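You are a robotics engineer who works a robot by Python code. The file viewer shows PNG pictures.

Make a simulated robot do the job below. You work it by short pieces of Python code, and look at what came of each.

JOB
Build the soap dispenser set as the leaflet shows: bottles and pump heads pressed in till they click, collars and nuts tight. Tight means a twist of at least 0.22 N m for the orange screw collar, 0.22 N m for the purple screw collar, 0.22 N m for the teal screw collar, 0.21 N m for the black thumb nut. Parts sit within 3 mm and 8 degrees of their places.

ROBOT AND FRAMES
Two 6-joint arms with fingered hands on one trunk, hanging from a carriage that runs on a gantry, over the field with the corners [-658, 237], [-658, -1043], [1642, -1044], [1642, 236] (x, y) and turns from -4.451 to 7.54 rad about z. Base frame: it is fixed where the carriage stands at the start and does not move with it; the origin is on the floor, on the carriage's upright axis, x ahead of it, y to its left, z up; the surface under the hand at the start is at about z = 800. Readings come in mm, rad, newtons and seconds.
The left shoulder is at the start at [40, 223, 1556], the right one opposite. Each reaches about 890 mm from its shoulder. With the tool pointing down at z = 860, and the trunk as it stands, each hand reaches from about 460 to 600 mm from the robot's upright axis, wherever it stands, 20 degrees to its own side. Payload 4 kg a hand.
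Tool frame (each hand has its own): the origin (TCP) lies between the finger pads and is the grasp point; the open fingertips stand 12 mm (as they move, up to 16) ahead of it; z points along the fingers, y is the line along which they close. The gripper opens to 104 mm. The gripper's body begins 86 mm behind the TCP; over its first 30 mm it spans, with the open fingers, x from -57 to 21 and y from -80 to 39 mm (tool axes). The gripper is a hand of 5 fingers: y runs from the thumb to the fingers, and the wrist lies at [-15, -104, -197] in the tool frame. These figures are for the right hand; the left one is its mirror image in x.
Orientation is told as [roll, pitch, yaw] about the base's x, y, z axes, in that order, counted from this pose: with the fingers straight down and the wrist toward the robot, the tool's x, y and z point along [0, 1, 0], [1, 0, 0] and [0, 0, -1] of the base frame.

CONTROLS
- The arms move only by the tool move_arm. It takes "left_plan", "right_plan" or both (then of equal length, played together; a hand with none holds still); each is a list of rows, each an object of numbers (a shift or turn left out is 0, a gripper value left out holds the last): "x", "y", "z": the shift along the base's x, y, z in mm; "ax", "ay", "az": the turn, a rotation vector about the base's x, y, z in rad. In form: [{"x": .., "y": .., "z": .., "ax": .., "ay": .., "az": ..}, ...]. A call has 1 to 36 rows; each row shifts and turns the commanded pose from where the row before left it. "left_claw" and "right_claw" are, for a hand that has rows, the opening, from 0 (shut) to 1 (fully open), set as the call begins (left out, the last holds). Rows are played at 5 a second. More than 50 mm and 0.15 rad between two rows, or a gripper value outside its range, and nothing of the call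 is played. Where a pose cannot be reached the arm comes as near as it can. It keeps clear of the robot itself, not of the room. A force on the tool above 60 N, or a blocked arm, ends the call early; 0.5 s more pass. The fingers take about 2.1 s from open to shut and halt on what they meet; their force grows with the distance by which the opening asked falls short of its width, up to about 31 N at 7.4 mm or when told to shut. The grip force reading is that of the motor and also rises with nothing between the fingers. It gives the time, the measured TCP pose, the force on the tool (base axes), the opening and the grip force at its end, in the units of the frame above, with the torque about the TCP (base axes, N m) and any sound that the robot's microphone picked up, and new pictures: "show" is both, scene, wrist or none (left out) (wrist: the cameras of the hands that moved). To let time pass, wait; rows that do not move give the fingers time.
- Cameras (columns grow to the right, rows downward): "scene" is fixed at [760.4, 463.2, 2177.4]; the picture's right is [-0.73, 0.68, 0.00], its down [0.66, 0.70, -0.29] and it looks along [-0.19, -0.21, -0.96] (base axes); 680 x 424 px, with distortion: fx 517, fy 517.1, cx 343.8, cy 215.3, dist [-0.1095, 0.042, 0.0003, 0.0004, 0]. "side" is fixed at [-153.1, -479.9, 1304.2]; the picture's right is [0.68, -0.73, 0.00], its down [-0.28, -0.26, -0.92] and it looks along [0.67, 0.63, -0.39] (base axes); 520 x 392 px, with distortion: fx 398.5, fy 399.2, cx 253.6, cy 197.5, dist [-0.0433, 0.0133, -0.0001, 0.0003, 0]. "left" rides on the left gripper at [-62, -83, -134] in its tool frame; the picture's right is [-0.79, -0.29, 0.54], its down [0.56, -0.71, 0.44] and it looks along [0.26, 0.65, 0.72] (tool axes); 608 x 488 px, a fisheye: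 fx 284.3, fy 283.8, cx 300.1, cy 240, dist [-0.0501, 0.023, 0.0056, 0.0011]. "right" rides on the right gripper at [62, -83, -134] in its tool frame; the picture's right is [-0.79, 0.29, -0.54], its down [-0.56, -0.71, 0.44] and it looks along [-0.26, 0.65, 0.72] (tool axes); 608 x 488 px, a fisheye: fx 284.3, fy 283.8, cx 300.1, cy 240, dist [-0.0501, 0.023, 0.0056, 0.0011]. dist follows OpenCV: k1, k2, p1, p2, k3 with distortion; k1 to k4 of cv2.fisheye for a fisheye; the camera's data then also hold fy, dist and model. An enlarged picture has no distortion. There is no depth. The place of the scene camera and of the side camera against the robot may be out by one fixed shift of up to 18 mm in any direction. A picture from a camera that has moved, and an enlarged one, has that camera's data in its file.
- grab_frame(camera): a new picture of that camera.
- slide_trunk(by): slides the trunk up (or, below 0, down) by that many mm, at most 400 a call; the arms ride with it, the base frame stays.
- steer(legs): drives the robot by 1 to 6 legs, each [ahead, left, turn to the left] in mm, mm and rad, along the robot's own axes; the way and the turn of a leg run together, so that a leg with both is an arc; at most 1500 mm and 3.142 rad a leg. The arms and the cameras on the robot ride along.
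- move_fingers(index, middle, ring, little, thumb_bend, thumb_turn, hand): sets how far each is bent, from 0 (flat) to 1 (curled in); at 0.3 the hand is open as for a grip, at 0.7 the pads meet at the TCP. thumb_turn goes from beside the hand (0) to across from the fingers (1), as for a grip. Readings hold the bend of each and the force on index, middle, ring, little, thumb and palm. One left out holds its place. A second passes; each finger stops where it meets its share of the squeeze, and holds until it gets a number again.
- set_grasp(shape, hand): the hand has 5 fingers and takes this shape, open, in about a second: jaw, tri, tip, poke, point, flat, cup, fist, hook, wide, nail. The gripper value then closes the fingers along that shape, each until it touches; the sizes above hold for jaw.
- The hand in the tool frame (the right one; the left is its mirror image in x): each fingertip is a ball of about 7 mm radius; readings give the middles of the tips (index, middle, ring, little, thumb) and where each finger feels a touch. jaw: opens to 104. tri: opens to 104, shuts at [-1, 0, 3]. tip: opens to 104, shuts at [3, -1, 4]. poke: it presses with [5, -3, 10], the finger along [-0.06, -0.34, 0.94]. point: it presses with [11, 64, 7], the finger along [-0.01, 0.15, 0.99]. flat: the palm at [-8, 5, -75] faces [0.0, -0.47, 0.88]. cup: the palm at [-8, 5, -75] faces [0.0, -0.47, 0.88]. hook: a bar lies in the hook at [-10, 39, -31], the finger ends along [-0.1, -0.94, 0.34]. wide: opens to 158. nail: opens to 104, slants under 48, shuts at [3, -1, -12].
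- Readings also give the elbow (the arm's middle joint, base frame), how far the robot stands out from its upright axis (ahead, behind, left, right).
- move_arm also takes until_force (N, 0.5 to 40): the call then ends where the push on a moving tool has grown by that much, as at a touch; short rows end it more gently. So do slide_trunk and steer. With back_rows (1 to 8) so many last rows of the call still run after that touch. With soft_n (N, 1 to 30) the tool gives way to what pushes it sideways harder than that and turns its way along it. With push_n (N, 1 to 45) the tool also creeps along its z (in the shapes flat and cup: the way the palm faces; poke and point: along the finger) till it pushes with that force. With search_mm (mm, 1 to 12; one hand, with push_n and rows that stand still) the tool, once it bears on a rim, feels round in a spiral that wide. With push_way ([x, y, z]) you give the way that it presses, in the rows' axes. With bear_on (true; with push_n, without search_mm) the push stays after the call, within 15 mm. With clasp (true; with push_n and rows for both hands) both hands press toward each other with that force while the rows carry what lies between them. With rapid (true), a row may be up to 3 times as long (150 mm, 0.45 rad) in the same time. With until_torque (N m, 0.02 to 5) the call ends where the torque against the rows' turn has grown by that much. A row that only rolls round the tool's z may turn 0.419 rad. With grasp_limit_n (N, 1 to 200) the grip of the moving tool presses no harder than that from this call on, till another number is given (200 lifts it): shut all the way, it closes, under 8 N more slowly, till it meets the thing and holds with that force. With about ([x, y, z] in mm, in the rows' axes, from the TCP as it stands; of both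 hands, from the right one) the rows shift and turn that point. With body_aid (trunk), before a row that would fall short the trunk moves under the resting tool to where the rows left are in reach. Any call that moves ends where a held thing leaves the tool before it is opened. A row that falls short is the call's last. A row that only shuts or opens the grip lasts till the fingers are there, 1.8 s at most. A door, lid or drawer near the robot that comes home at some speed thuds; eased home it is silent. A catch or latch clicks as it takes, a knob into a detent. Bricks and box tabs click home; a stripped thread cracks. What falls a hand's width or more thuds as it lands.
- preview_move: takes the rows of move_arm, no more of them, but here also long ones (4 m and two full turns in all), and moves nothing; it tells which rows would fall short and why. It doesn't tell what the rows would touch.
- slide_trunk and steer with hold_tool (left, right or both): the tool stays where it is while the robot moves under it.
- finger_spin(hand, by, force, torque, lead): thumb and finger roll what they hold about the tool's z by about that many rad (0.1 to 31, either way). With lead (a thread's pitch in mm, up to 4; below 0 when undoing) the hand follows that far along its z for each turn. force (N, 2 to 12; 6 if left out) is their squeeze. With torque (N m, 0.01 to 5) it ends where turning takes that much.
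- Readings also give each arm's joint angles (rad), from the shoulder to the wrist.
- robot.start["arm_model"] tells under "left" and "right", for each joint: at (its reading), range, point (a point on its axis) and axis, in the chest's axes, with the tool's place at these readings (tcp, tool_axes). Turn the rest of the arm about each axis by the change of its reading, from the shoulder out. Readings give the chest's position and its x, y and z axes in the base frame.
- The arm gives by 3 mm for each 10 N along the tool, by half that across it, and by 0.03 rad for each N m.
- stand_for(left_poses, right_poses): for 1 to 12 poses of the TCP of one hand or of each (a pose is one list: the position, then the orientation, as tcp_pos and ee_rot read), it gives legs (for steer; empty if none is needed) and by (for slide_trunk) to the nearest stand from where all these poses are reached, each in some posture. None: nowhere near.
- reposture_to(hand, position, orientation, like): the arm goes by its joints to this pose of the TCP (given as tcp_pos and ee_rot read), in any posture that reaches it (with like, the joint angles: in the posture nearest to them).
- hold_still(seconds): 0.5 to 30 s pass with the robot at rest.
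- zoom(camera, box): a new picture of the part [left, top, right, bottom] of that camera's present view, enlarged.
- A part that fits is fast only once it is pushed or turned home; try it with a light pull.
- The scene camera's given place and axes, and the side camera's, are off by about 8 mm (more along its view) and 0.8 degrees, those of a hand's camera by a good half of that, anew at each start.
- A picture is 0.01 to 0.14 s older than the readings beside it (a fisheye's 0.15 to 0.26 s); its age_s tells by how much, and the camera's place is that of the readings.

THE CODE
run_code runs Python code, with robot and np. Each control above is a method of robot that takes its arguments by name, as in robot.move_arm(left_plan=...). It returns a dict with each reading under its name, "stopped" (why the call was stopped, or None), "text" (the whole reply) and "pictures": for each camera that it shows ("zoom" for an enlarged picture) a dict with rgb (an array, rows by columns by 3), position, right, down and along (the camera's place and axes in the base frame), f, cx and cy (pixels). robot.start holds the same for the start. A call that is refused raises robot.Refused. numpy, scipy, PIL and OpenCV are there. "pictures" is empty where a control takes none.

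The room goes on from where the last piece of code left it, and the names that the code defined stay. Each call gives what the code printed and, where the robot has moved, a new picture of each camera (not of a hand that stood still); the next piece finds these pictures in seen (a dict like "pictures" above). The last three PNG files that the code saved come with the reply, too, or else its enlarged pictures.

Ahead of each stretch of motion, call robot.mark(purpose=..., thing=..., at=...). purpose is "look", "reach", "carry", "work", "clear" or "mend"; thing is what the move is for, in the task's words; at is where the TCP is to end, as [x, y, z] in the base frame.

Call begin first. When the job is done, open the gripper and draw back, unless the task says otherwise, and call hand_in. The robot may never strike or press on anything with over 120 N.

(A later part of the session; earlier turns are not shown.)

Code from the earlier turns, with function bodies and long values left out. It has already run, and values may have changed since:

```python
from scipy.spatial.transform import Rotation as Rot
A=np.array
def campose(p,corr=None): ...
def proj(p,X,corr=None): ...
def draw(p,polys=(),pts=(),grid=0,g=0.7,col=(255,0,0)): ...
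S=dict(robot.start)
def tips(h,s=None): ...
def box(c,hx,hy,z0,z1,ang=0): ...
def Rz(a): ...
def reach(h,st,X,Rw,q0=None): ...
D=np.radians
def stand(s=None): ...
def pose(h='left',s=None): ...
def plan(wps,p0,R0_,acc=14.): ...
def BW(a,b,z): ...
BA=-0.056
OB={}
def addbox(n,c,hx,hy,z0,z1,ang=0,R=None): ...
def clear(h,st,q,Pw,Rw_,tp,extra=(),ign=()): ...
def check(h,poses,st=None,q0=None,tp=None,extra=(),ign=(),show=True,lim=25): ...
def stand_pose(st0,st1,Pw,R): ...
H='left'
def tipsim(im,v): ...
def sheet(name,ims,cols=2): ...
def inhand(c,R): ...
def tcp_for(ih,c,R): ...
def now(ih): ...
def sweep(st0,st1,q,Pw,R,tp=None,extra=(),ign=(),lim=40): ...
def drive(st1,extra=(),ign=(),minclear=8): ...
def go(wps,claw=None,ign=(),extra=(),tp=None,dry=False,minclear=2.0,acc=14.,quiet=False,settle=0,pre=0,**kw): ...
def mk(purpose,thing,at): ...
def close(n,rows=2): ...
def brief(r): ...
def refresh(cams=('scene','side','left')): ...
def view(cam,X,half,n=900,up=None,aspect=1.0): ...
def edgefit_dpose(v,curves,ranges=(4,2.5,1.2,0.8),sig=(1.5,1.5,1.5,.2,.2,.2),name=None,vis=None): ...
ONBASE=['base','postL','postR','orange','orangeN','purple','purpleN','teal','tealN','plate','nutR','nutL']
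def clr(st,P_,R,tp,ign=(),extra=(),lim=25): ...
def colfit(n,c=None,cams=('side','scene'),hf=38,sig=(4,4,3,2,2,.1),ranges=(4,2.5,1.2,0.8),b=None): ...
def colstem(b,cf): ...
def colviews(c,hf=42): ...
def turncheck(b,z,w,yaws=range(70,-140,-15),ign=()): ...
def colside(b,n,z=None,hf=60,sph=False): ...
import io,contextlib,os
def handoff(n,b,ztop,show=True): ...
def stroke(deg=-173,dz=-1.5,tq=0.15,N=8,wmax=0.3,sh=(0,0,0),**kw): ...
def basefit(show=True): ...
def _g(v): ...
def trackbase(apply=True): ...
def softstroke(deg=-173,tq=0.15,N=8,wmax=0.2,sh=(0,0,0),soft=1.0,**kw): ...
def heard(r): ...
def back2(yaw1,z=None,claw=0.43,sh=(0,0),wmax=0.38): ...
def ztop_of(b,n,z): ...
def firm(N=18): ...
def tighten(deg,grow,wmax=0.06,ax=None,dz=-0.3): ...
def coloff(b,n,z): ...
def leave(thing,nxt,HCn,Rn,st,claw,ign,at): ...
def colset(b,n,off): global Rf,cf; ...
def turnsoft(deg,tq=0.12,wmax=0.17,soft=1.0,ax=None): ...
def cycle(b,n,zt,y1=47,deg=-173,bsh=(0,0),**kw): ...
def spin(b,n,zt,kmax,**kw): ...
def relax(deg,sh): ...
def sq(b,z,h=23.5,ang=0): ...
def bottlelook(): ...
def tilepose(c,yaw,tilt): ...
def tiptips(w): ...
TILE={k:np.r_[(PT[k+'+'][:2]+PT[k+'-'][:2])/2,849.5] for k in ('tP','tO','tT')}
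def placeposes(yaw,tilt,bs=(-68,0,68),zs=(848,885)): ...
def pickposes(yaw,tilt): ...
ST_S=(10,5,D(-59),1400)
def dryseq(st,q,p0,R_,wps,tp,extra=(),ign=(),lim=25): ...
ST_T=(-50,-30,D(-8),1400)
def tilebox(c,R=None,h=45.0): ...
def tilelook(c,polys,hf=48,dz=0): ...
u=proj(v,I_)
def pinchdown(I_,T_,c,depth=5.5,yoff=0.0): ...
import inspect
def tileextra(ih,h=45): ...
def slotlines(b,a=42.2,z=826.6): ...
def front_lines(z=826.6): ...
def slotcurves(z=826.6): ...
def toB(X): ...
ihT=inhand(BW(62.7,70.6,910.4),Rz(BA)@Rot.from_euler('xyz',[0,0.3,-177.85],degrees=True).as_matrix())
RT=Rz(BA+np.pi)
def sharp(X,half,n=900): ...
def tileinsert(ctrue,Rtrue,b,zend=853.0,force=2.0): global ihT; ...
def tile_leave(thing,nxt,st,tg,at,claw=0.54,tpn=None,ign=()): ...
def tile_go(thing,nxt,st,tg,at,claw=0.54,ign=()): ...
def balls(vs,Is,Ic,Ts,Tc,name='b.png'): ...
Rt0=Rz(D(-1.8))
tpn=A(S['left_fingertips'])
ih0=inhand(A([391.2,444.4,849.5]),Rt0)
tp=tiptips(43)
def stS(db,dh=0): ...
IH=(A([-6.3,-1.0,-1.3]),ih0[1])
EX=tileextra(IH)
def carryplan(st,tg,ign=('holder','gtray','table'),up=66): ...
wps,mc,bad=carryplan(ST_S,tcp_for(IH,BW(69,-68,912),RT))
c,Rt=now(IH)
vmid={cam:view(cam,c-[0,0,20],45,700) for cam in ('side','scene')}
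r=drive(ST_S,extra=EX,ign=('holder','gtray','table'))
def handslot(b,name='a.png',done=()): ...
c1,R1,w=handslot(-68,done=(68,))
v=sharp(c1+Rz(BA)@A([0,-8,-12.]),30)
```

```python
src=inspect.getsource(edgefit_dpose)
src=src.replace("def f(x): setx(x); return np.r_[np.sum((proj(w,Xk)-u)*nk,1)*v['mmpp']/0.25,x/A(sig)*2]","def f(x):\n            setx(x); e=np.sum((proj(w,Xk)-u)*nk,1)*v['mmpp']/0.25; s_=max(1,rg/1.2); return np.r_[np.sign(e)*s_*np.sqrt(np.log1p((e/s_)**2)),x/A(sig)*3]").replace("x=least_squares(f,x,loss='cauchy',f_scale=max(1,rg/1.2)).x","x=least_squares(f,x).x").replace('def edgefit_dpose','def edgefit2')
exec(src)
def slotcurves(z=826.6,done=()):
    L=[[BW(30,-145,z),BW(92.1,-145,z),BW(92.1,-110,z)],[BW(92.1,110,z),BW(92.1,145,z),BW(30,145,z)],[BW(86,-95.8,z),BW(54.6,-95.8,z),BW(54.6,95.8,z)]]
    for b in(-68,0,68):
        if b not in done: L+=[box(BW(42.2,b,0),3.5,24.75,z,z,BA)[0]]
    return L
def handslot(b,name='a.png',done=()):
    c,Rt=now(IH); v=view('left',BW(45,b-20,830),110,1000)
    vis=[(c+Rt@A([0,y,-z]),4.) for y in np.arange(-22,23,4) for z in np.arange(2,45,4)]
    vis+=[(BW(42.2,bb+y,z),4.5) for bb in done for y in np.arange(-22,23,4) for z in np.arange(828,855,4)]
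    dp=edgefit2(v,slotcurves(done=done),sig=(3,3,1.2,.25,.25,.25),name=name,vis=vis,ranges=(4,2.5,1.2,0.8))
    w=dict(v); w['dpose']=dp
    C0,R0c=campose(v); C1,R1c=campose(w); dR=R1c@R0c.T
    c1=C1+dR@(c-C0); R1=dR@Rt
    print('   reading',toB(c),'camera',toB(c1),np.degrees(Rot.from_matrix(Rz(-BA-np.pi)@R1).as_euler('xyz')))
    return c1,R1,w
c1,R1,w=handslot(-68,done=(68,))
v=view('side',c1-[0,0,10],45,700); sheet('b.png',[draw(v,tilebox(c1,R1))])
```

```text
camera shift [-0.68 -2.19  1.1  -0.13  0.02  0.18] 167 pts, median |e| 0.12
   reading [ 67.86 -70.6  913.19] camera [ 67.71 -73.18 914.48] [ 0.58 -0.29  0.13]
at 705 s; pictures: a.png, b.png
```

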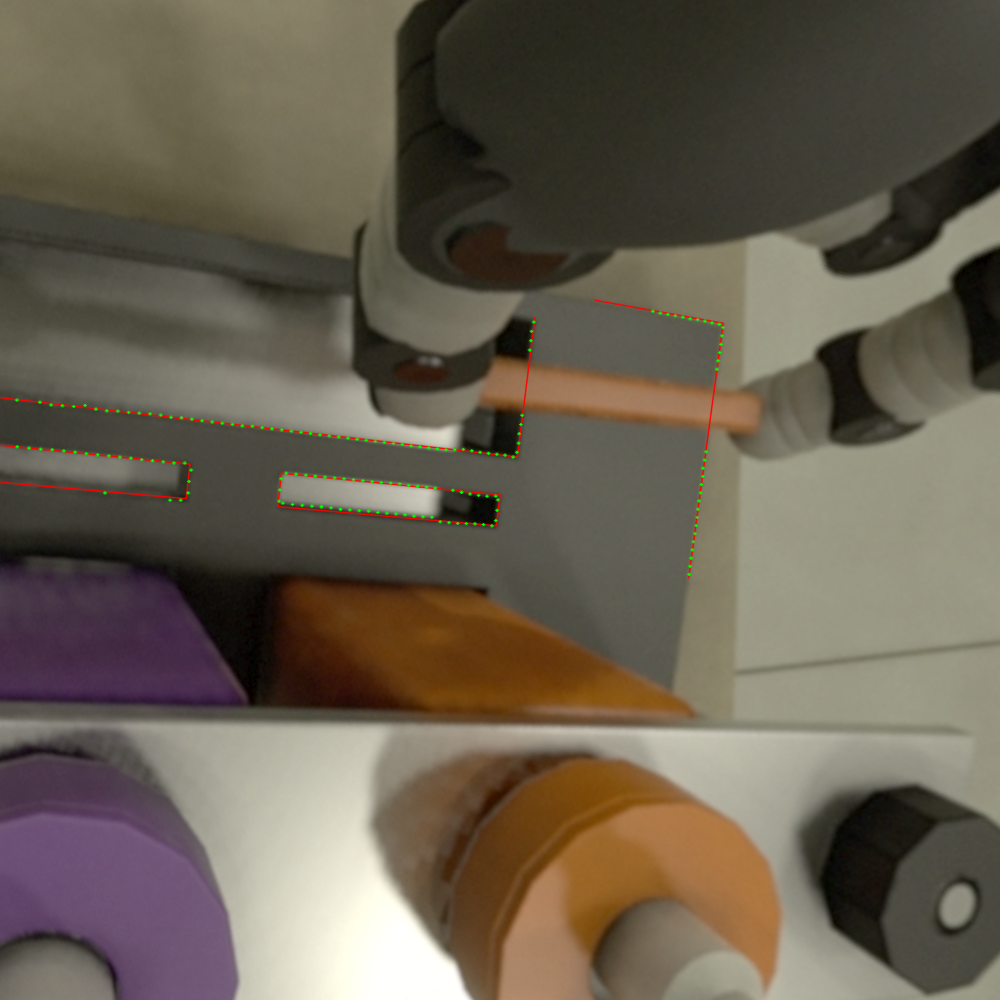

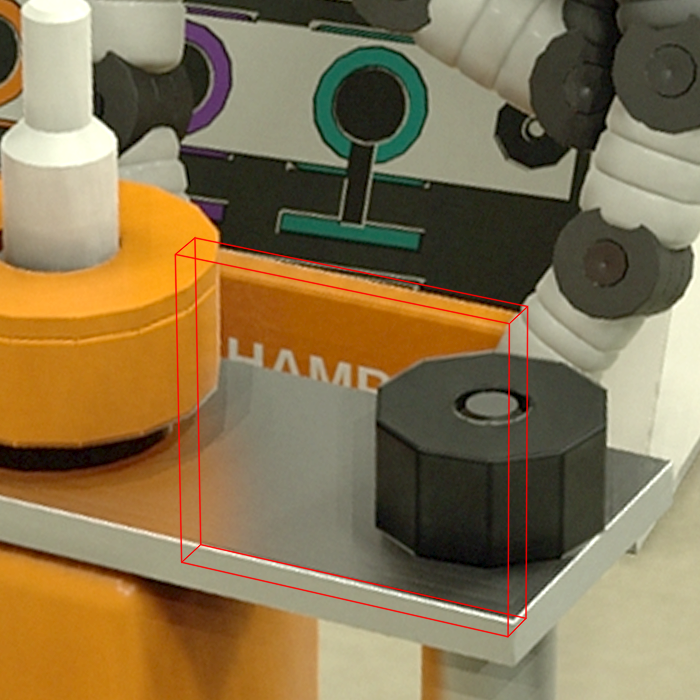

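```python
def tilehover(ctrue,Rtrue,b,done):
    global ihT,EX,c1,R1,w
    ihT=inhand(ctrue,Rtrue); Pa,Ra=tcp_for(ihT,BW(44,b,888),RT); Pb,Rb=tcp_for(ihT,BW(42.2,b,876),RT); EX=tileextra(ihT)
    r=go([(Pa,Ra,9,7),(Pb,Rb,4)],acc=4,extra=EX,settle=3,until_force=3,minclear=0); brief(r)
    refresh(); c1,R1,w=handslot(b,done=done,name='b.png')
    v=sharp(c1+Rz(BA)@A([0,-8,-12.]),30)
    sheet('c.png',[draw(v,slotlines(b),g=0.5),draw(v,tilebox(c1,R1),g=0.5)],2)
IH=(IH[0]+IH[1]@A([0.5,0,-0.3]),IH[1])
tilehover(BW(67.2,-73.0,913.7),Rz(BA+np.pi)@Rot.from_euler('xyz',[0.3,-0.3,0.1],degrees=True).as_matrix(),-68,(68,))
```

```text
left 8 rows; unreachable [] margins [1.4  0.89 1.18 1.69 0.63 2.43] min|q6| 1.33 max dq 0.02 near: {'orange': (12.4, 'hand11', 7), 'purple': (15.0, 'hand27', 7), 'base': (4.5, 'held', 7)}
t 707.9 stop: None | tcp [559.7, -226.6, 872.2] rot [-24.6   3.2 -89. ] F [-0.5, -0.4, 0.0] M [0.02, 0.02, 0.01] w 42.3 gf 7.8 [7.8, 0.1, 0.0, 0.0, 7.7, 0.1]
   >> left joints allow a turn about the tool's z of: [0.698, -2.793]
   off target [-0.29 -1.52  0.56] [ 0.15 -0.12  0.25]
t 707.9 yaw -89.0 z 872.2 toolF [-0.47  0.39  0.19] Mz 0.01 w 42.3 [7.8, 0.1, 0.0, 0.0, 7.7, 0.1] |  []
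   camera shift [ 0.21 -1.09  0.18 -0.04 -0.    0.03] 71 pts, median |e| 0.10
   reading [ 42.27 -67.18 875.76] camera [ 42.68 -68.33 876.  ] [0.03 0.12 0.13]
at 708 s; pictures: scene, left, side, b.png, c.png
```

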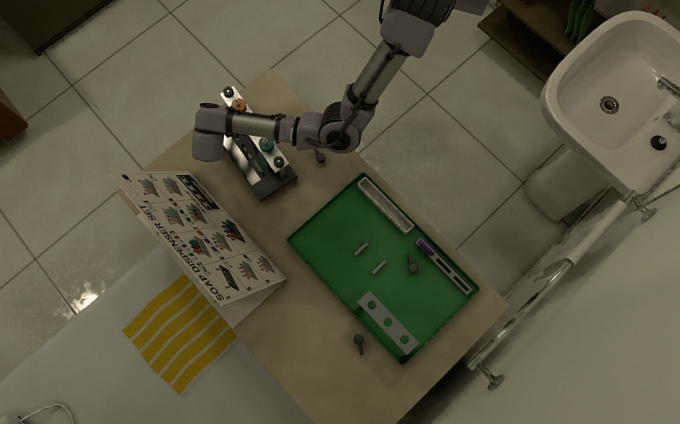

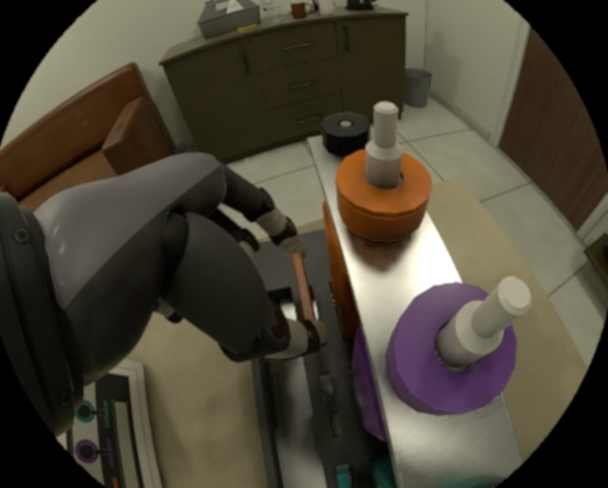

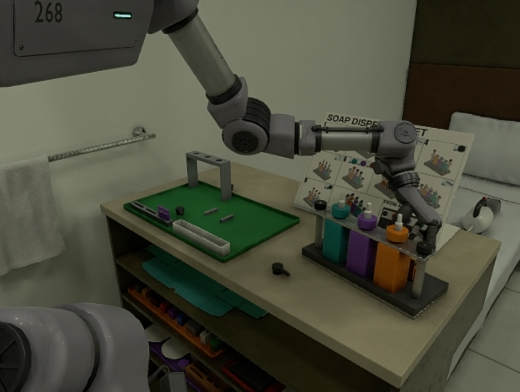

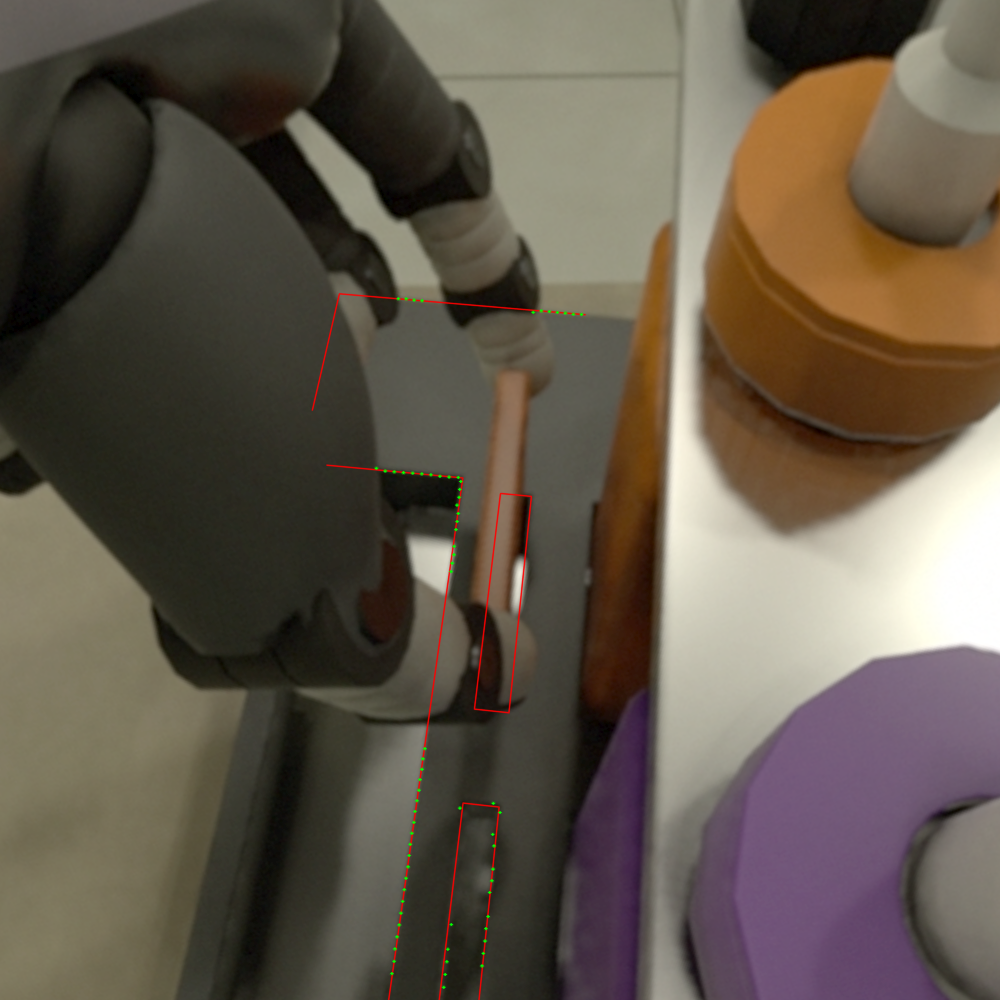

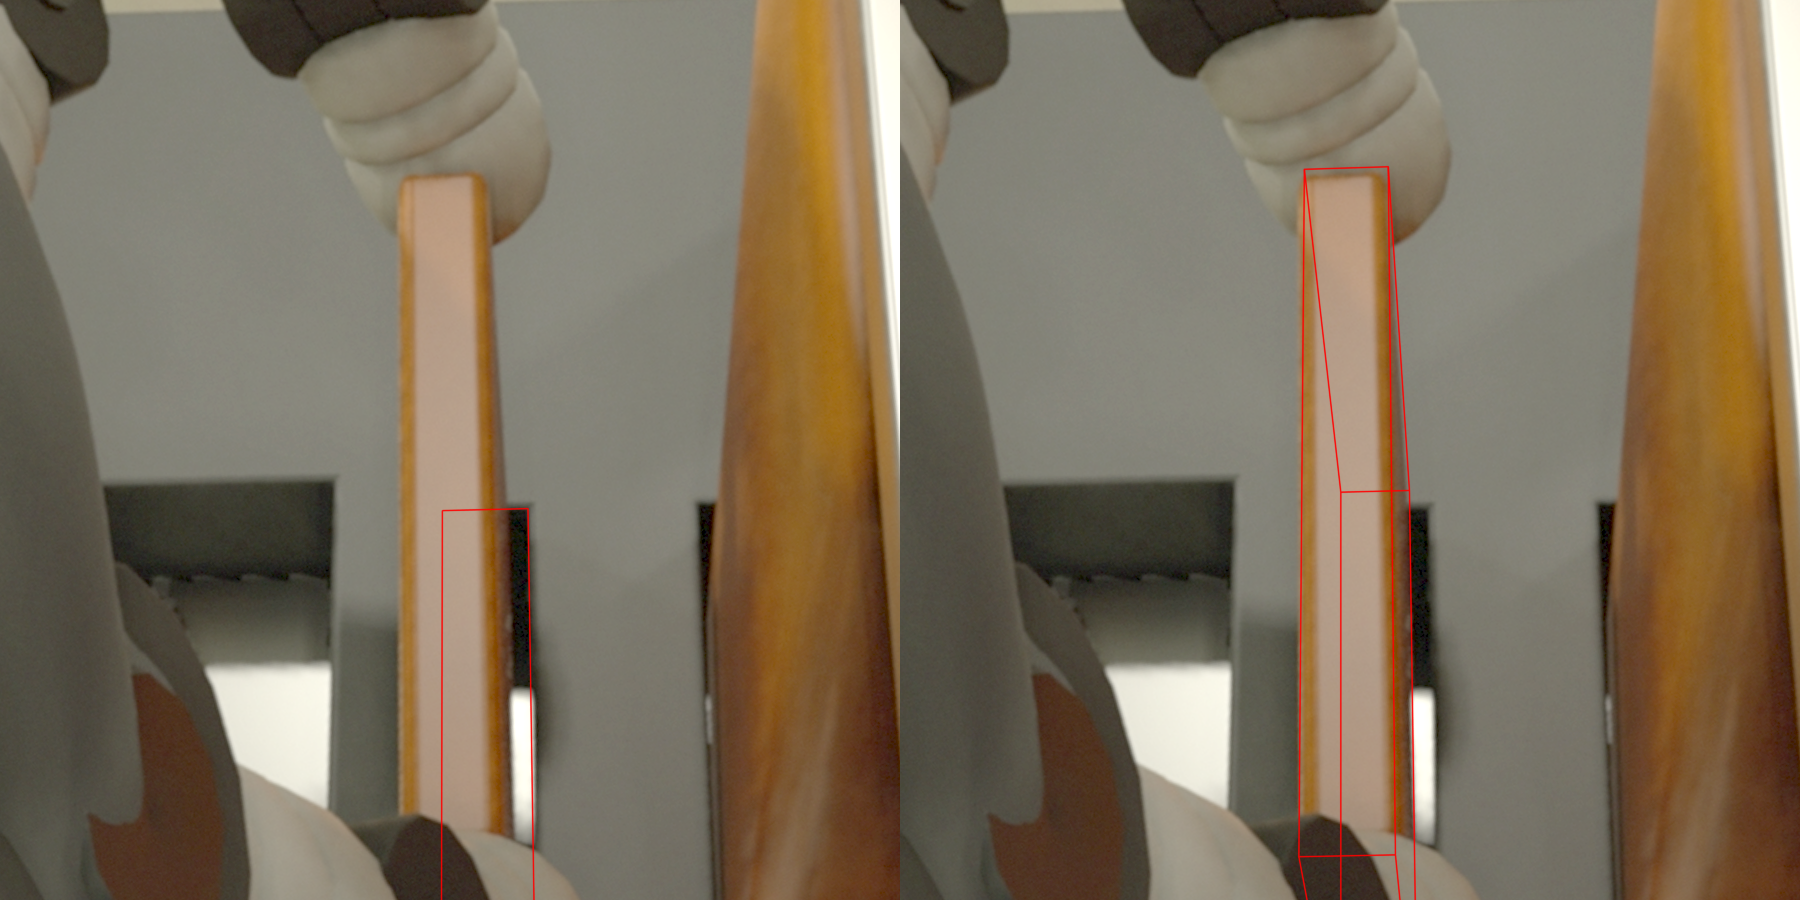

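```python
r=tileinsert(BW(43.15,-68.0,876.0),R1,-68,zend=852.5)
refresh(); c1,R1,w=handslot(-68,done=(68,),name=None)
v=sharp(BW(42.2,-68-12,845),30)
sheet('a.png',[draw(v,[],g=0.5),draw(v,tilebox(BW(42.2,-68,853.8),RT,h=27.2)+slotlines(-68),g=0.5)],2)
ims=[]
for cam in ('side','scene'):
    v=view(cam,TILE['tP']-[0,0,10],40,600); ims.append(draw(v,tilebox(TILE['tP']+[0,-1.5,0],h=30)))
sheet('b.png',ims,2)
```

```text
left 11 rows; unreachable [] margins [1.41 0.86 1.17 1.73 0.68 2.36] min|q6| 1.30 max dq 0.01 near: {'orange': (11.5, 'hand27', 1), 'purple': (15.0, 'hand27', 10), 'base': (13.2, 'hand27', 10)}
t 710.9 stop: stopped in row 11 (left hand): the force on the tool changed by as much as was asked; the commanded pose now lies on the row's line, as far along as the tool got | tcp [559.9, -226.7, 850.7] rot [-24.8   3.  -88.9] F [-0.1, -0.1, 1.2] M [-0.06, 0.04, -0.03] w 42.3 gf 8.2 [7.7, 0.0, 0.1, 0.0, 7.6, 0.0]
   >> left joints allow a turn about the tool's z of: [0.524, -2.618] / stopped in row 11 (left hand): the force on the tool changed by as much as was asked; the commanded pose now lies on the row's line, as far along as the tool got
   off target [ 1.15 -0.22  2.01] [-0.22 -0.    0.19]
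t 710.9 yaw -88.9 z 850.7 toolF [-0.6   0.03 -1.05] Mz -0.03 w 42.3 [7.7, 0.0, 0.1, 0.0, 7.6, 0.0] | stopped in row 11 (left hand): the force on the tool changed by as muc []
[ 43.37 -68.07 854.51] stopped in row 11 (left hand): the force on the tool changed by as much as was asked; the commanded pose now lies on the row's line, as far along as the tool got
   camera shift [-0.14 -0.36  0.13 -0.   -0.01 -0.05] 74 pts, median |e| 0.21
   reading [ 42.49 -67.24 854.27] camera [ 42.35 -67.63 854.41] [0.17 0.03 0.11]
at 711 s; pictures: scene, left, side, a.png, b.png
```

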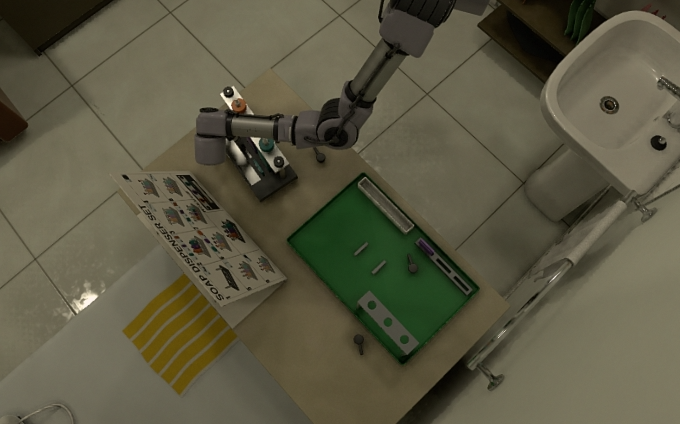

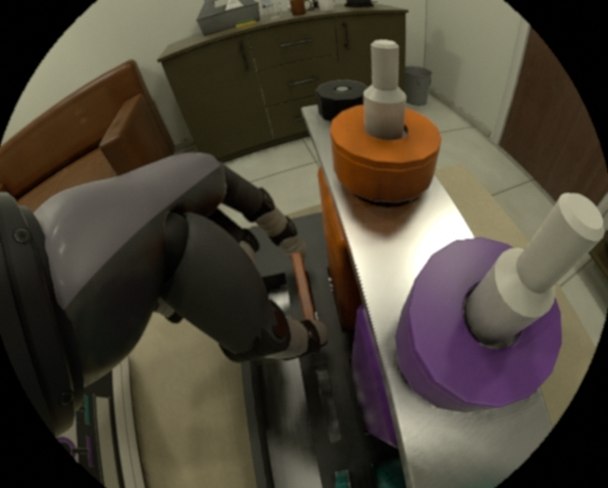

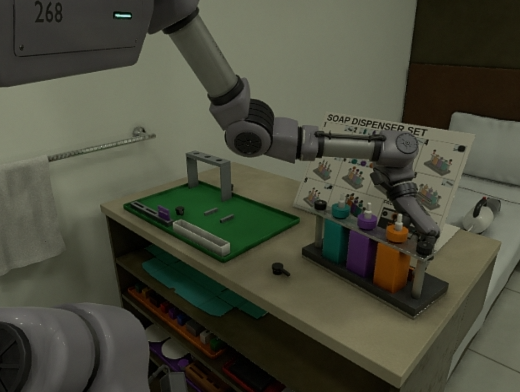

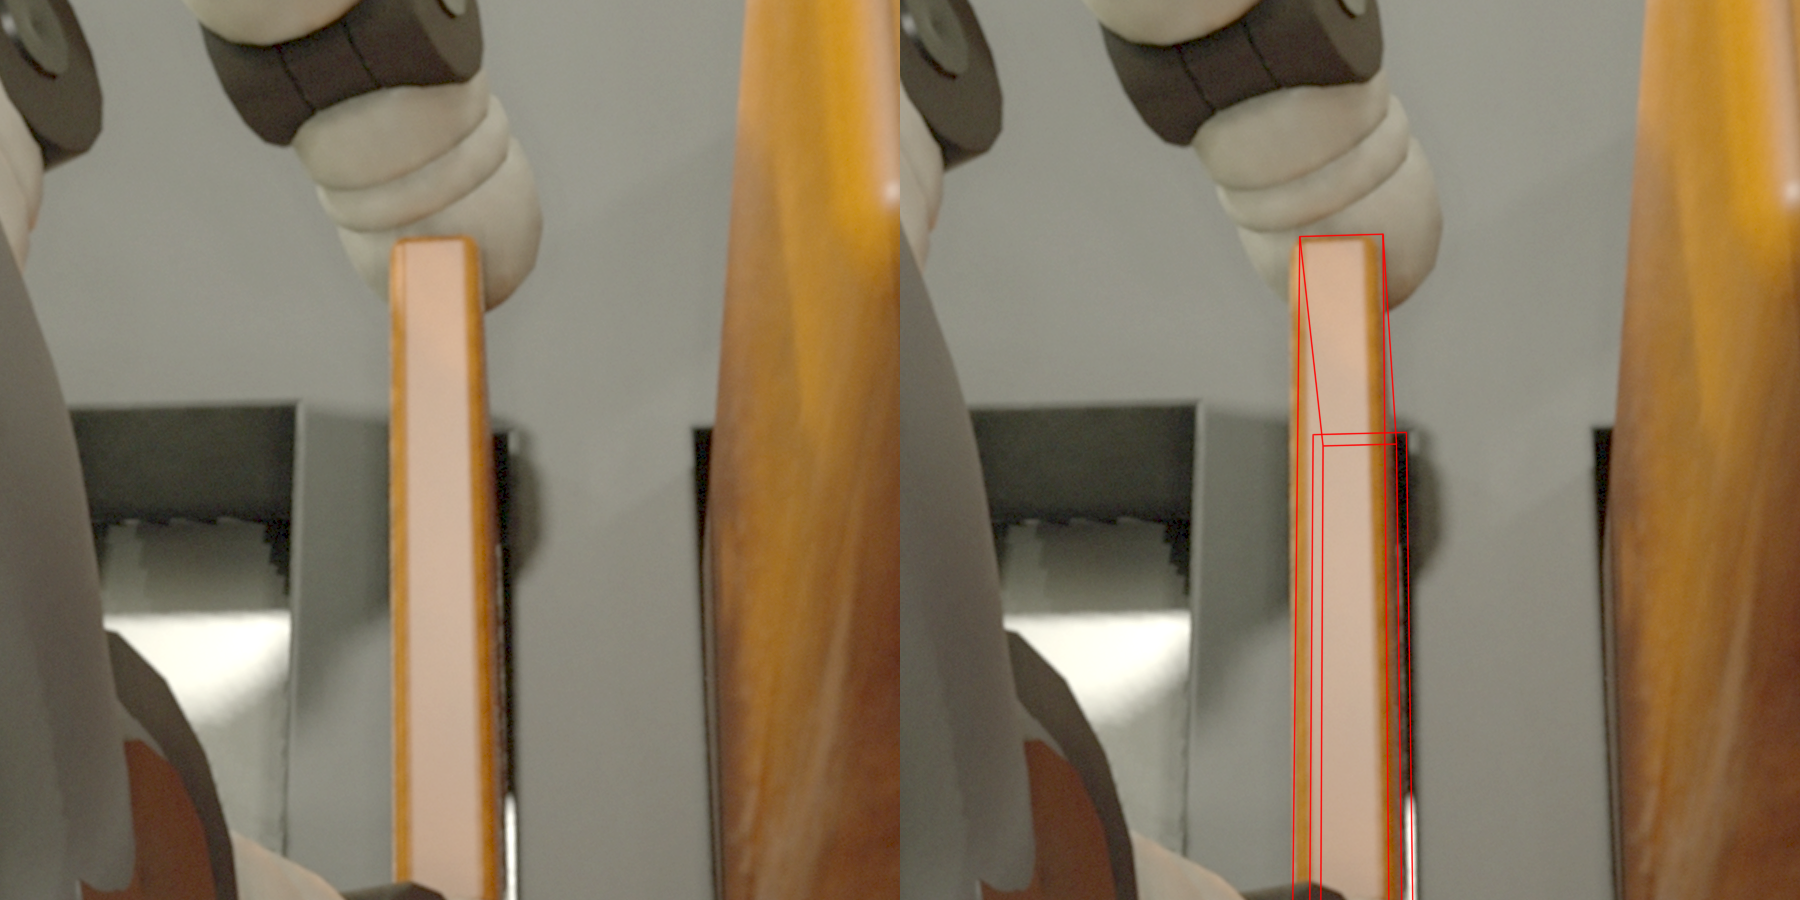

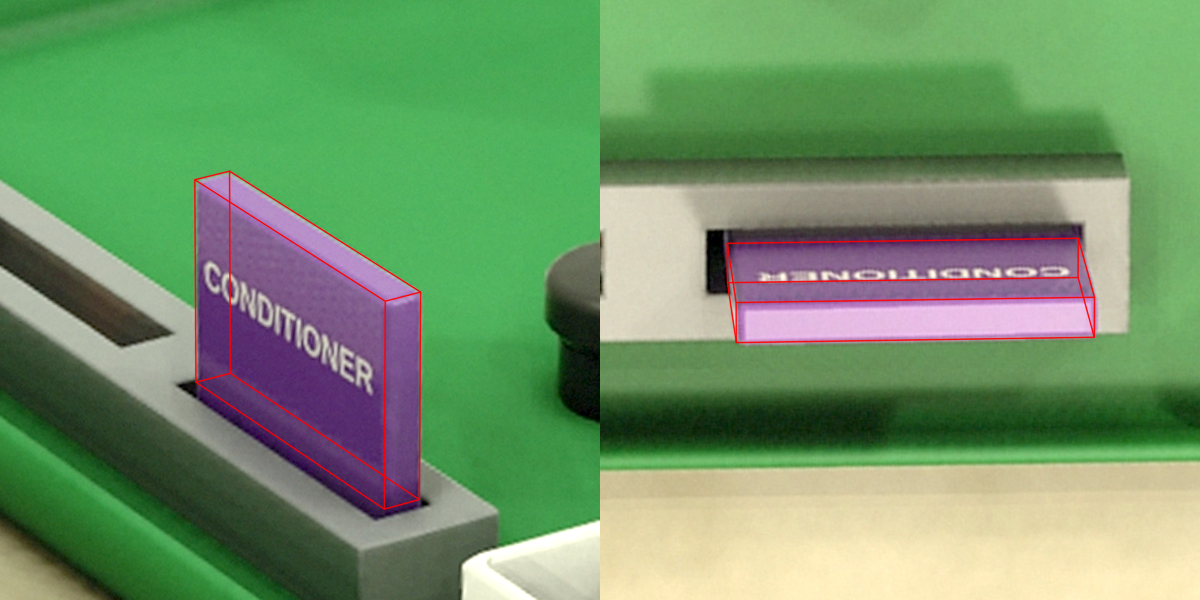

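```python
addbox('tOs',BW(42.2,-68,0),2.75,23.75,809,853.8,BA); ONBASE.append('tOs')
TILE['tP']=A([391.85,379.2,849.5]); addbox('tP',TILE['tP'],3,24,805,850)
tg=tilepose(TILE['tP']+[0,0,46],90,-25)
wps,tp,mc,bad=tile_leave('orange label tile','purple label tile',ST_T,tg,None,ign=('tOs',))
```

```text
arm first to [602.71 -79.45 896.45]
left 26 rows; unreachable [] margins [0.83 0.65 0.65 1.68 0.58 0.88] min|q6| 0.82 max dq 0.19 near: {'base': (21.7, 'hand27', 0), 'orange': (13.9, 'hand27', 0), 'purple': (5.3, 'hand28', 16), 'plate': (-6.8, 'hand24', 24), 'colPn': (12.5, 'hand28', 15), 'purpleN': (17.1, 'hand27', 15), 'teal': (0.7, 'hand28', 19), 'colTn': (-1.7, 'hand29', 21), 'tealN': (3.9, 'hand29', 21), 'pumpT': (-5.3, 'hand4', 25), 'nutL': (-5.4, 'hand23', 25), 'postL': (0.3, 'hand23', 25)}
sweep [-31.47 -65.98   0.9 ] near: {'postL': (-3.4, 'l:hand23', 0.04), 'purple': (29.9, 'l:hand28', 0.0), 'teal': (5.9, 'l:hand28', 0.08), 'tealN': (5.2, 'l:hand29', 0.04), 'plate': (-6.6, 'l:hand24', 0.04), 'nutL': (-9.6, 'l:hand23', 0.04), 'pumpT': (-5.3, 'l:hand4', 0.0), 'colPn': (38.3, 'l:hand29', 0.0), 'colTn': (-1.0, 'l:hand29', 0.04), 'tTs': (33.8, 'l:hand27', 0.04), 'tP': (38.6, 'l:hand27', 1.0)}
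at 711 s; pictures: none, as the robot has not moved
```

```python
def quietly(f,*a,**k):
    with contextlib.redirect_stdout(io.StringIO()): return f(*a,**k)
def pathclear(ps,tp,ign=(),extra=(),skip=0):
    st=stand(); q=A(S[H+'_joint angles'],float); worst=(99,None); bad=0
    for i,(Pw,R) in enumerate(ps):
        q,ok,mar,sv=reach(H,st,Pw,R,q); bad+=not ok
        if i<skip: continue
        for n,(d,w_) in clear(H,st,q,Pw,R,tp,extra,ign).items():
            if d<worst[0]: worst=(round(float(d),1),n,w_,i)
    return worst,bad,q
p0,R_=pose(); out=Rz(BA)@A([1.,0,0]); tp=tiptips(56)
for dy,dx in ((-65,0),(-65,-30),(-110,-20)):
    st=(ST_T[0]+dx,ST_T[1]+dy,ST_T[2],1400)
    for hz in (46,80):
        tg=tilepose(TILE['tP']+[0,0,hz],90,-25); pe,Re=stand_pose(st,stand(),*tg)
        for o_,z_ in ((26,60),(55,60)):
            wps=[(p0+[0,0,18]+out*1,R_,7,6),(p0+out*o_+[0,0,z_],R_,20,16),(pe,Re,42)]
            ps=plan(wps,p0,R_); wst,bad,q=pathclear(ps,tp,ign=('tOs',),skip=7)
            print(dy,dx,hz,o_,pe,len(ps),wst,bad,round(quietly(sweep,stand(),st,q,pe,Re,tp=tp),1),clr(st,*tilepose(TILE['tP']-[0,0,5],90,-25),tp,lim=-50))
```

```text
-65 0 46 26 [653.49 -38.87 896.45] 26 (27.6, 'purple', 'hand27', 12) 0 33.3 (0.6, {})
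-65 0 46 55 [653.49 -38.87 896.45] 27 (33.3, 'pumpT', 'fore', 26) 0 33.3 (0.6, {})
-65 0 80 26 [653.49 -38.87 930.45] 26 (27.6, 'purple', 'hand27', 12) 0 47.3 (0.6, {})
-65 0 80 55 [653.49 -38.87 930.45] 27 (43.8, 'teal', 'hand27', 16) 0 47.3 (0.6, {})
-65 -30 46 26 [672.22 -62.31 896.45] 26 (18.7, 'pumpT', 'fore', 25) 0 18.7 (0.6, {})
-65 -30 46 55 [672.22 -62.31 896.45] 27 (18.7, 'pumpT', 'fore', 26) 0 18.7 (0.6, {})
-65 -30 80 26 [672.22 -62.31 930.45] 26 (33.8, 'purple', 'hand27', 9) 0 50.0 (0.6, {})
-65 -30 80 55 [672.22 -62.31 930.45] 27 (50.0, 'pumpT', 'fore', 26) 0 50.0 (0.6, {})
-110 -20 46 26 [701.13 -26.4  896.45] 26 (20.1, 'pumpT', 'fore', 25) 0 20.1 (0.6, {})
-110 -20 46 55 [701.13 -26.4  896.45] 27 (20.1, 'pumpT', 'fore', 26) 0 20.1 (0.6, {})
-110 -20 80 26 [701.13 -26.4  930.45] 26 (37.2, 'purple', 'hand27', 7) 0 42.1 (0.6, {})
-110 -20 80 55 [701.13 -26.4  930.45] 27 (42.1, 'leaflet', 'hand11', 26) 0 42.1 (0.6, {})
at 711 s; pictures: none, as the robot has not moved
```

```python
ST_P=(ST_T[0],ST_T[1]-65,ST_T[2],1400)
tg=tilepose(TILE['tP']+[0,0,50],90,-25)
def tile_leave(thing,nxt,st,tg,at,claw=0.54,ign=(),o_=34):
    p0,R_=pose(); out=Rz(BA)@A([1.,0,0])
    mk('clear',thing,p0+out*o_+[0,0,60])
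    pe,Re=stand_pose(st,stand(),*tg); tp=tiptips(claw*104)
    wps=[(p0+[0,0,18]+out*1,R_,7,6),(p0+out*o_+[0,0,60],R_,20,16),(pe,Re,42)]
    ps=plan(wps,p0,R_); wst,bad,q=pathclear(ps,tp,ign=ign,skip=7); print('   arm first to',pe,wst); assert wst[0]>20
    mc=sweep(stand(),st,q,pe,Re,tp=tp)
    return wps,tp,mc,bad
r=tile_go('orange label tile','purple label tile',ST_P,tg,tilepose(TILE['tP']-[0,0,5],90,-25)[0],ign=('tOs',))
Ph,Rh=tilepose(TILE['tP']+[0.5,1.0,13],90-0.5,-25)
r=go([(Ph,Rh,9)],claw=0.5,tp=tiptips(52),acc=5,settle=3,minclear=0); print(heard(r))
vs=tilelook(TILE['tP'],tilebox(TILE['tP'],h=30),hf=48,dz=5); print(tips('left')[[0,4]])
```

```text
arm first to [653.49 -38.87 900.45] (31.8, 'teal', 'hand28', 15)
sweep [   5.81 -121.92    0.9 ] near: {'plate': (38.8, 'l:hand23', 0.0), 'nutL': (39.0, 'l:hand6', 0.0), 'pumpT': (36.2, 'l:fore', 0.0)}
left 26 rows; unreachable [] margins [0.79 0.87 0.7  1.67 0.62 0.8 ] min|q6| 0.75 max dq 0.20 near: {'base': (21.7, 'hand27', 0), 'orange': (13.9, 'hand27', 0), 'purple': (12.5, 'hand27', 0)}
t 717.7 stop: None | tcp [652.8, -37.9, 899.0] rot [-25.    3.2  46.6] F [0.4, -0.4, 0.3] M [-0.03, -0.01, -0.03] w 57.6 gf 0.0 [0.0, 0.0, 0.0, 0.0, 0.0, 0.0]
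   >> left joints allow a turn about the tool's z of: [1.396, -1.047]
   off target [-0.69  0.97 -1.45] [-0.35  0.08 -0.16]
[]
sweep [   5.84 -121.77    0.9 ] near: {'plate': (37.7, 'l:hand23', 0.0), 'nutL': (38.2, 'l:hand4', 0.04), 'pumpT': (37.2, 'l:fore', 0.0)}
t 720.6 stop: None | tcp [383.6, 379.6, 899.7] rot [-25.    3.1  97.9] F [0.0, 0.1, 0.5] M [-0.01, 0.04, -0.03] w 57.6 gf 0.1 [0.0, 0.1, 0.1, 0.0, 0.0, 0.0]
   stand [ -49.8  -94.7   -8.  1400.4]
[]
left 5 rows; unreachable [] margins [0.87 0.82 0.77 2.54 0.65 0.79] min|q6| 1.27 max dq 0.03 near: {'tP': (6.7, 'hand27', 4)}
t 722.3 stop: None | tcp [387.9, 379.4, 864.6] rot [-25.    3.2  97.7] F [-0.1, 0.1, 0.0] M [-0.01, -0.03, -0.01] w 50.9 gf 0.1 [0.0, 0.0, 0.0, 0.1, 0.0, 0.0]
   >> left joints allow a turn about the tool's z of: [1.222, -1.047]
   off target [ 0.91 -0.65  0.85] [-0.28 -0.22  0.14]
[]
[[391.91 412.29 862.76]
 [392.61 345.51 863.47]]
at 722 s; pictures: scene, right, left, side, a.png
```

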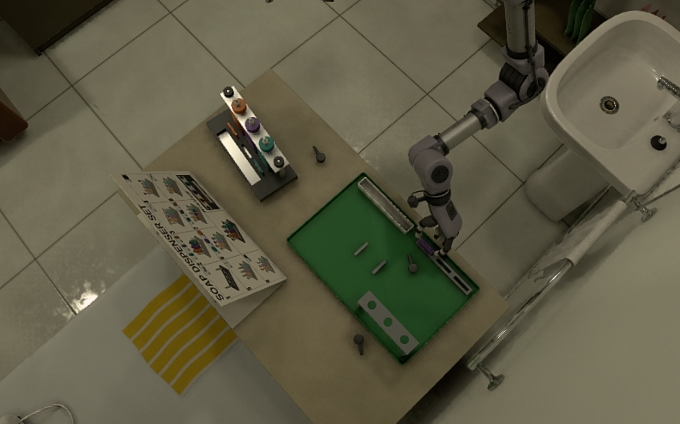

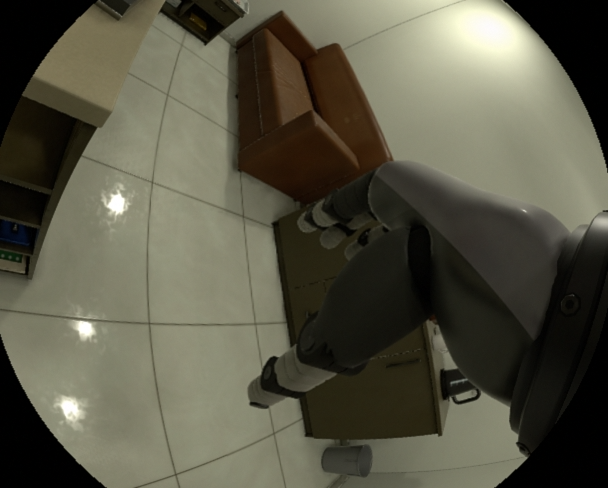

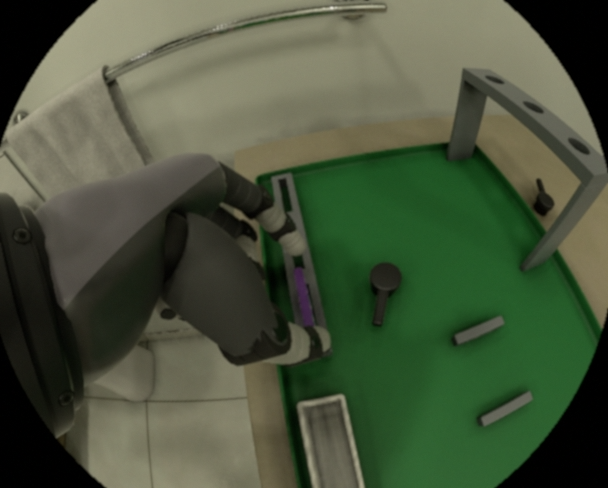

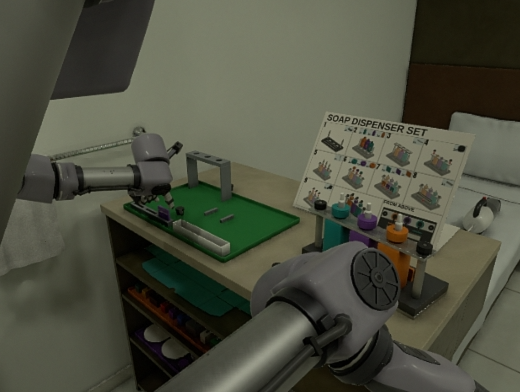

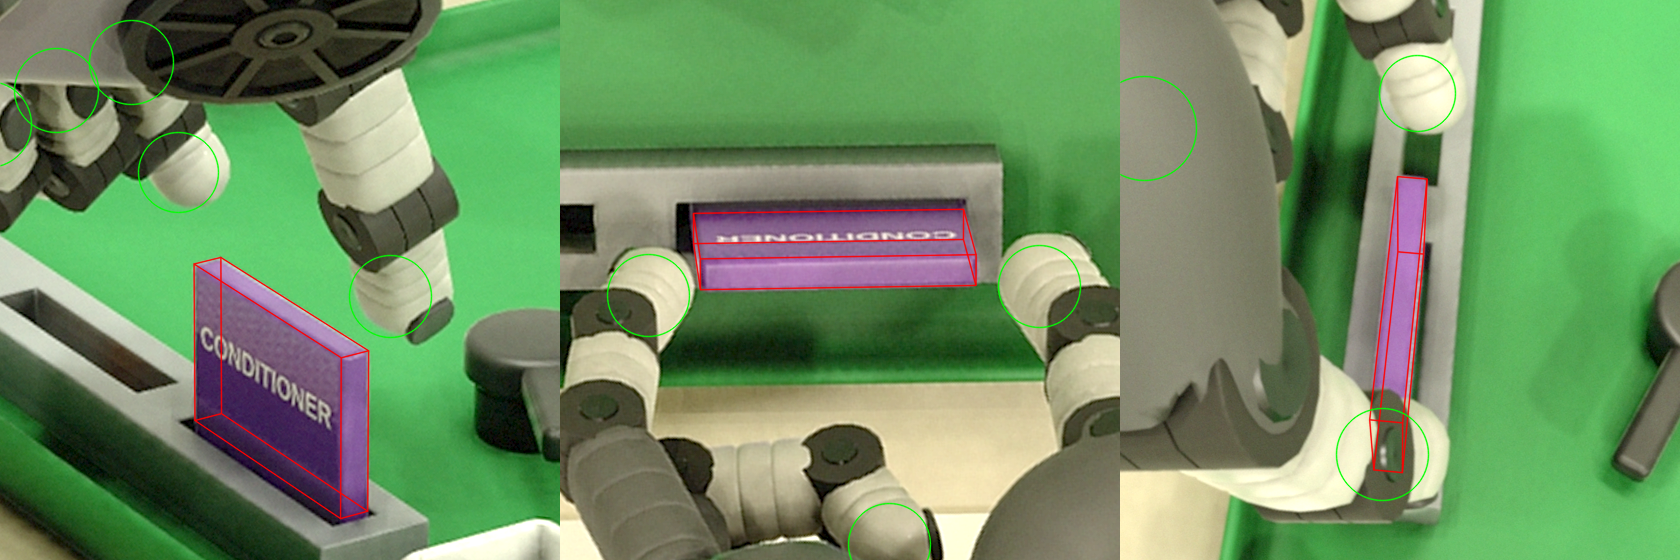

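```python
I_,T_=balls(vs,(190,167),(94,289),(405,294),(482,275))
```

```text
[393.41 411.26 863.89] [0.12, 0.12] [394.84 345.03 863.69] [0.22, 0.22] dist 66.24833726546412
at 722 s; pictures: b.png
```

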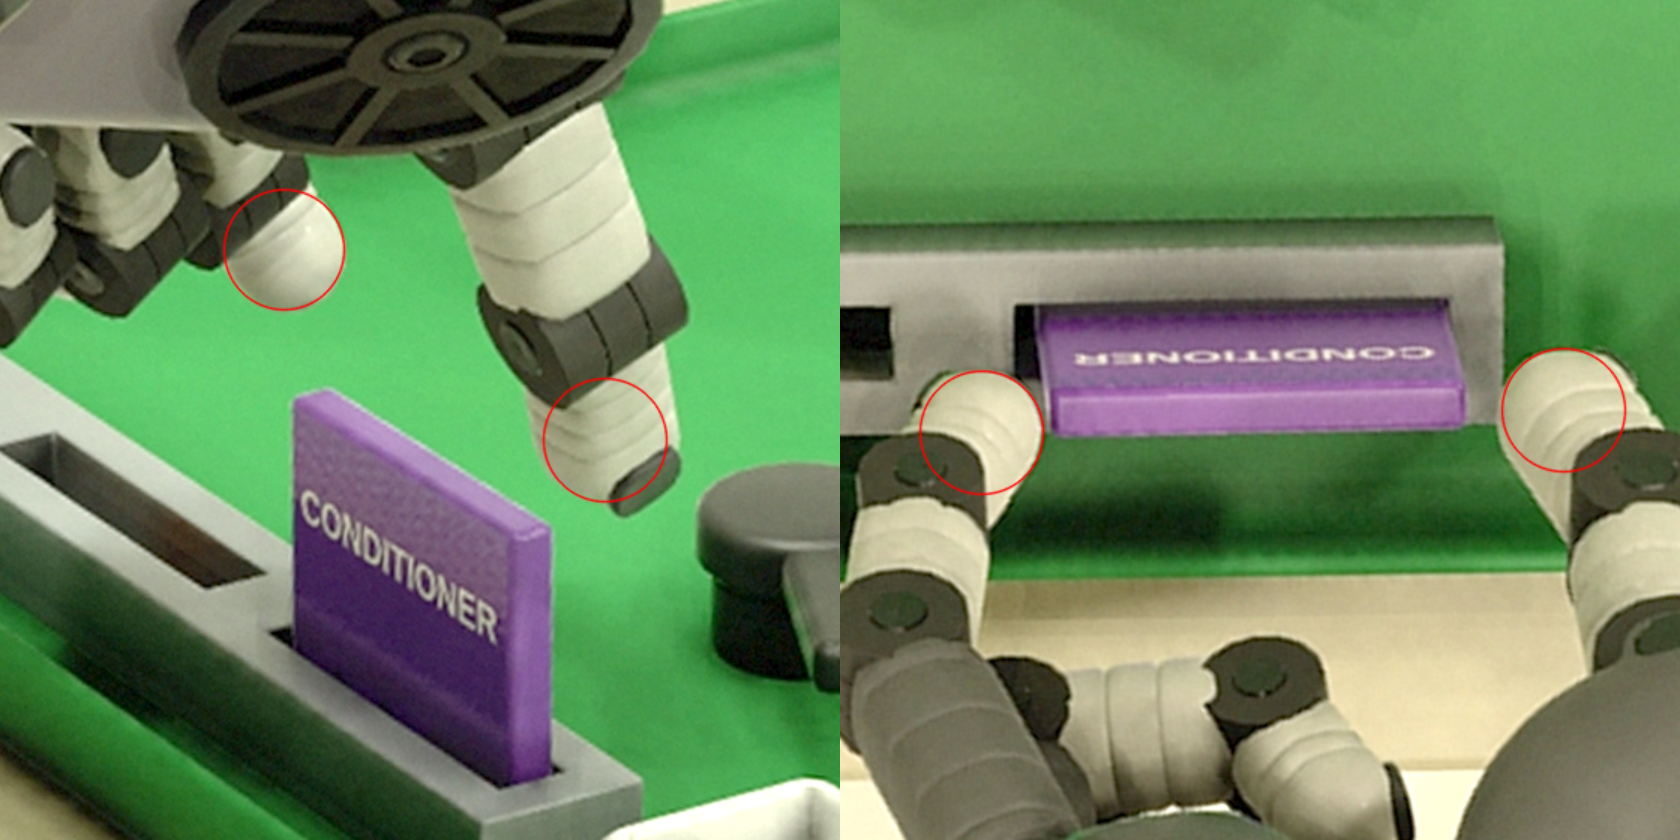

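```python
xm=(I_[0]+T_[0])/2-0.3
r=pinchdown(A([xm,I_[1],I_[2]]),A([xm,T_[1],T_[2]]),TILE['tP'],depth=5.0,yoff=0.3); print(heard(r))
if not r['stopped']:
    r=close(8); brief(r)
vs=tilelook(TILE['tP'],tilebox(TILE['tP'],h=30),hf=48,dz=-5); print(S['left_fingertips'])
p0,R_=pose(); ih0=inhand(TILE['tP'],np.eye(3)); print(ih0)
OB.pop('tP',None); IH=(A([-6.3,-0.8,-1.0]),ih0[1]); EX=tileextra(IH); tp=tiptips(43)
for st,a_,z_ in ((ST_S,69,912),(stS(-30),69,912)):
    carryplan(st,tcp_for(IH,BW(a_,0,z_),RT),up=55)
print(clr(ST_S,*tcp_for(IH,BW(42.2,0,853.8),RT),tp,extra=EX,lim=30))
```

```text
turn 0.0 shift [-1.98  1.36  0.  ]
left 6 rows; unreachable [] margins [0.9  0.8  0.89 2.52 0.75 0.77] min|q6| 1.21 max dq 0.01 near: {'tP': (0.1, 'hand27', 4), 'holder': (17.0, 'hand27', 5)}
t 723.9 stop: None | tcp [384.9, 381.3, 845.2] rot [-25.    3.2  97.7] F [-0.1, -0.2, 0.0] M [0.01, 0.02, 0.0] w 50.9 gf 0.0 [0.0, 0.1, 0.0, 0.1, 0.1, 0.0]
   >> left joints allow a turn about the tool's z of: [1.222, -1.047]
   off target [-1.02  0.54 -0.11] [0. 0. 0.]
t 723.9 yaw 97.7 z 845.2 toolF [ 0.12 -0.18 -0.04] Mz 0.0 w 50.9 [0.0, 0.1, 0.0, 0.1, 0.1, 0.0] |  []
[]
t 725.4 yaw 97.7 z 845.5 toolF [-0.14 -0.93  0.12] Mz -0.02 w 42.7 [7.5, 0.0, 0.0, 0.1, 7.5, 0.1] |  []
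[[-8.1, 27.6, 3.9], [9.7, -3.7, -54.1], [26.6, -6.6, -62.4], [41.6, -10.3, -66.9], [1.7, -29.9, 3.3]]
(array([-7.57, -3.43, -0.66]), array([[-0.89, -0.15, -0.42],
       [-0.13,  0.99, -0.06],
       [ 0.43,  0.01, -0.9 ]]))
   arm first to [448.86 253.7  908.78]
left 26 rows; unreachable [] margins [0.7  0.81 0.68 1.49 0.66 0.77] min|q6| 0.62 max dq 0.23 near: {'rim1': (22.2, 'held', 0)}
sweep [ -5.46 120.1   -0.89] near: {'plate': (20.9, 'l:hand11', 0.58), 'nutL': (30.4, 'l:hand11', 0.58), 'postL': (32.5, 'l:hand11', 0.62), 'teal': (27.3, 'l:hand11', 0.71), 'tTs': (18.4, 'l:held', 0.79), 'purple': (37.2, 'l:hand11', 0.88), 'tOs': (34.3, 'l:held', 1.0)}
   arm first to [428.2  275.45 908.78]
left 26 rows; unreachable [] margins [0.65 0.81 0.68 1.4  0.66 0.77] min|q6| 0.55 max dq 0.25 near: {'rim1': (22.2, 'held', 0)}
sweep [ 8.14 92.23 -0.89] near: {'tray': (35.1, 'l:held', 0.0), 'plate': (16.5, 'l:hand11', 0.62), 'postL': (28.7, 'l:hand11', 0.62), 'nutL': (26.5, 'l:hand11', 0.62), 'teal': (25.6, 'l:hand11', 0.75), 'colTn': (37.9, 'l:hand11', 0.75), 'tTs': (17.2, 'l:held', 0.75), 'tealN': (37.0, 'l:hand11', 0.75), 'purple': (35.8, 'l:hand11', 0.88), 'tOs': (34.3, 'l:held', 1.0)}
(0.49, {'table': (8, 'held'), 'base': (-14, 'held'), 'orange': (17, 'hand11'), 'purple': (11, 'hand27'), 'purpleN': (25, 'hand27'), 'teal': (17, 'hand27'), 'pumpT': (28, 'hand0'), 'tTs': (8, 'hand27'), 'tOs': (5, 'hand12')})
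at 725 s; pictures: scene, left, side, a.png
```

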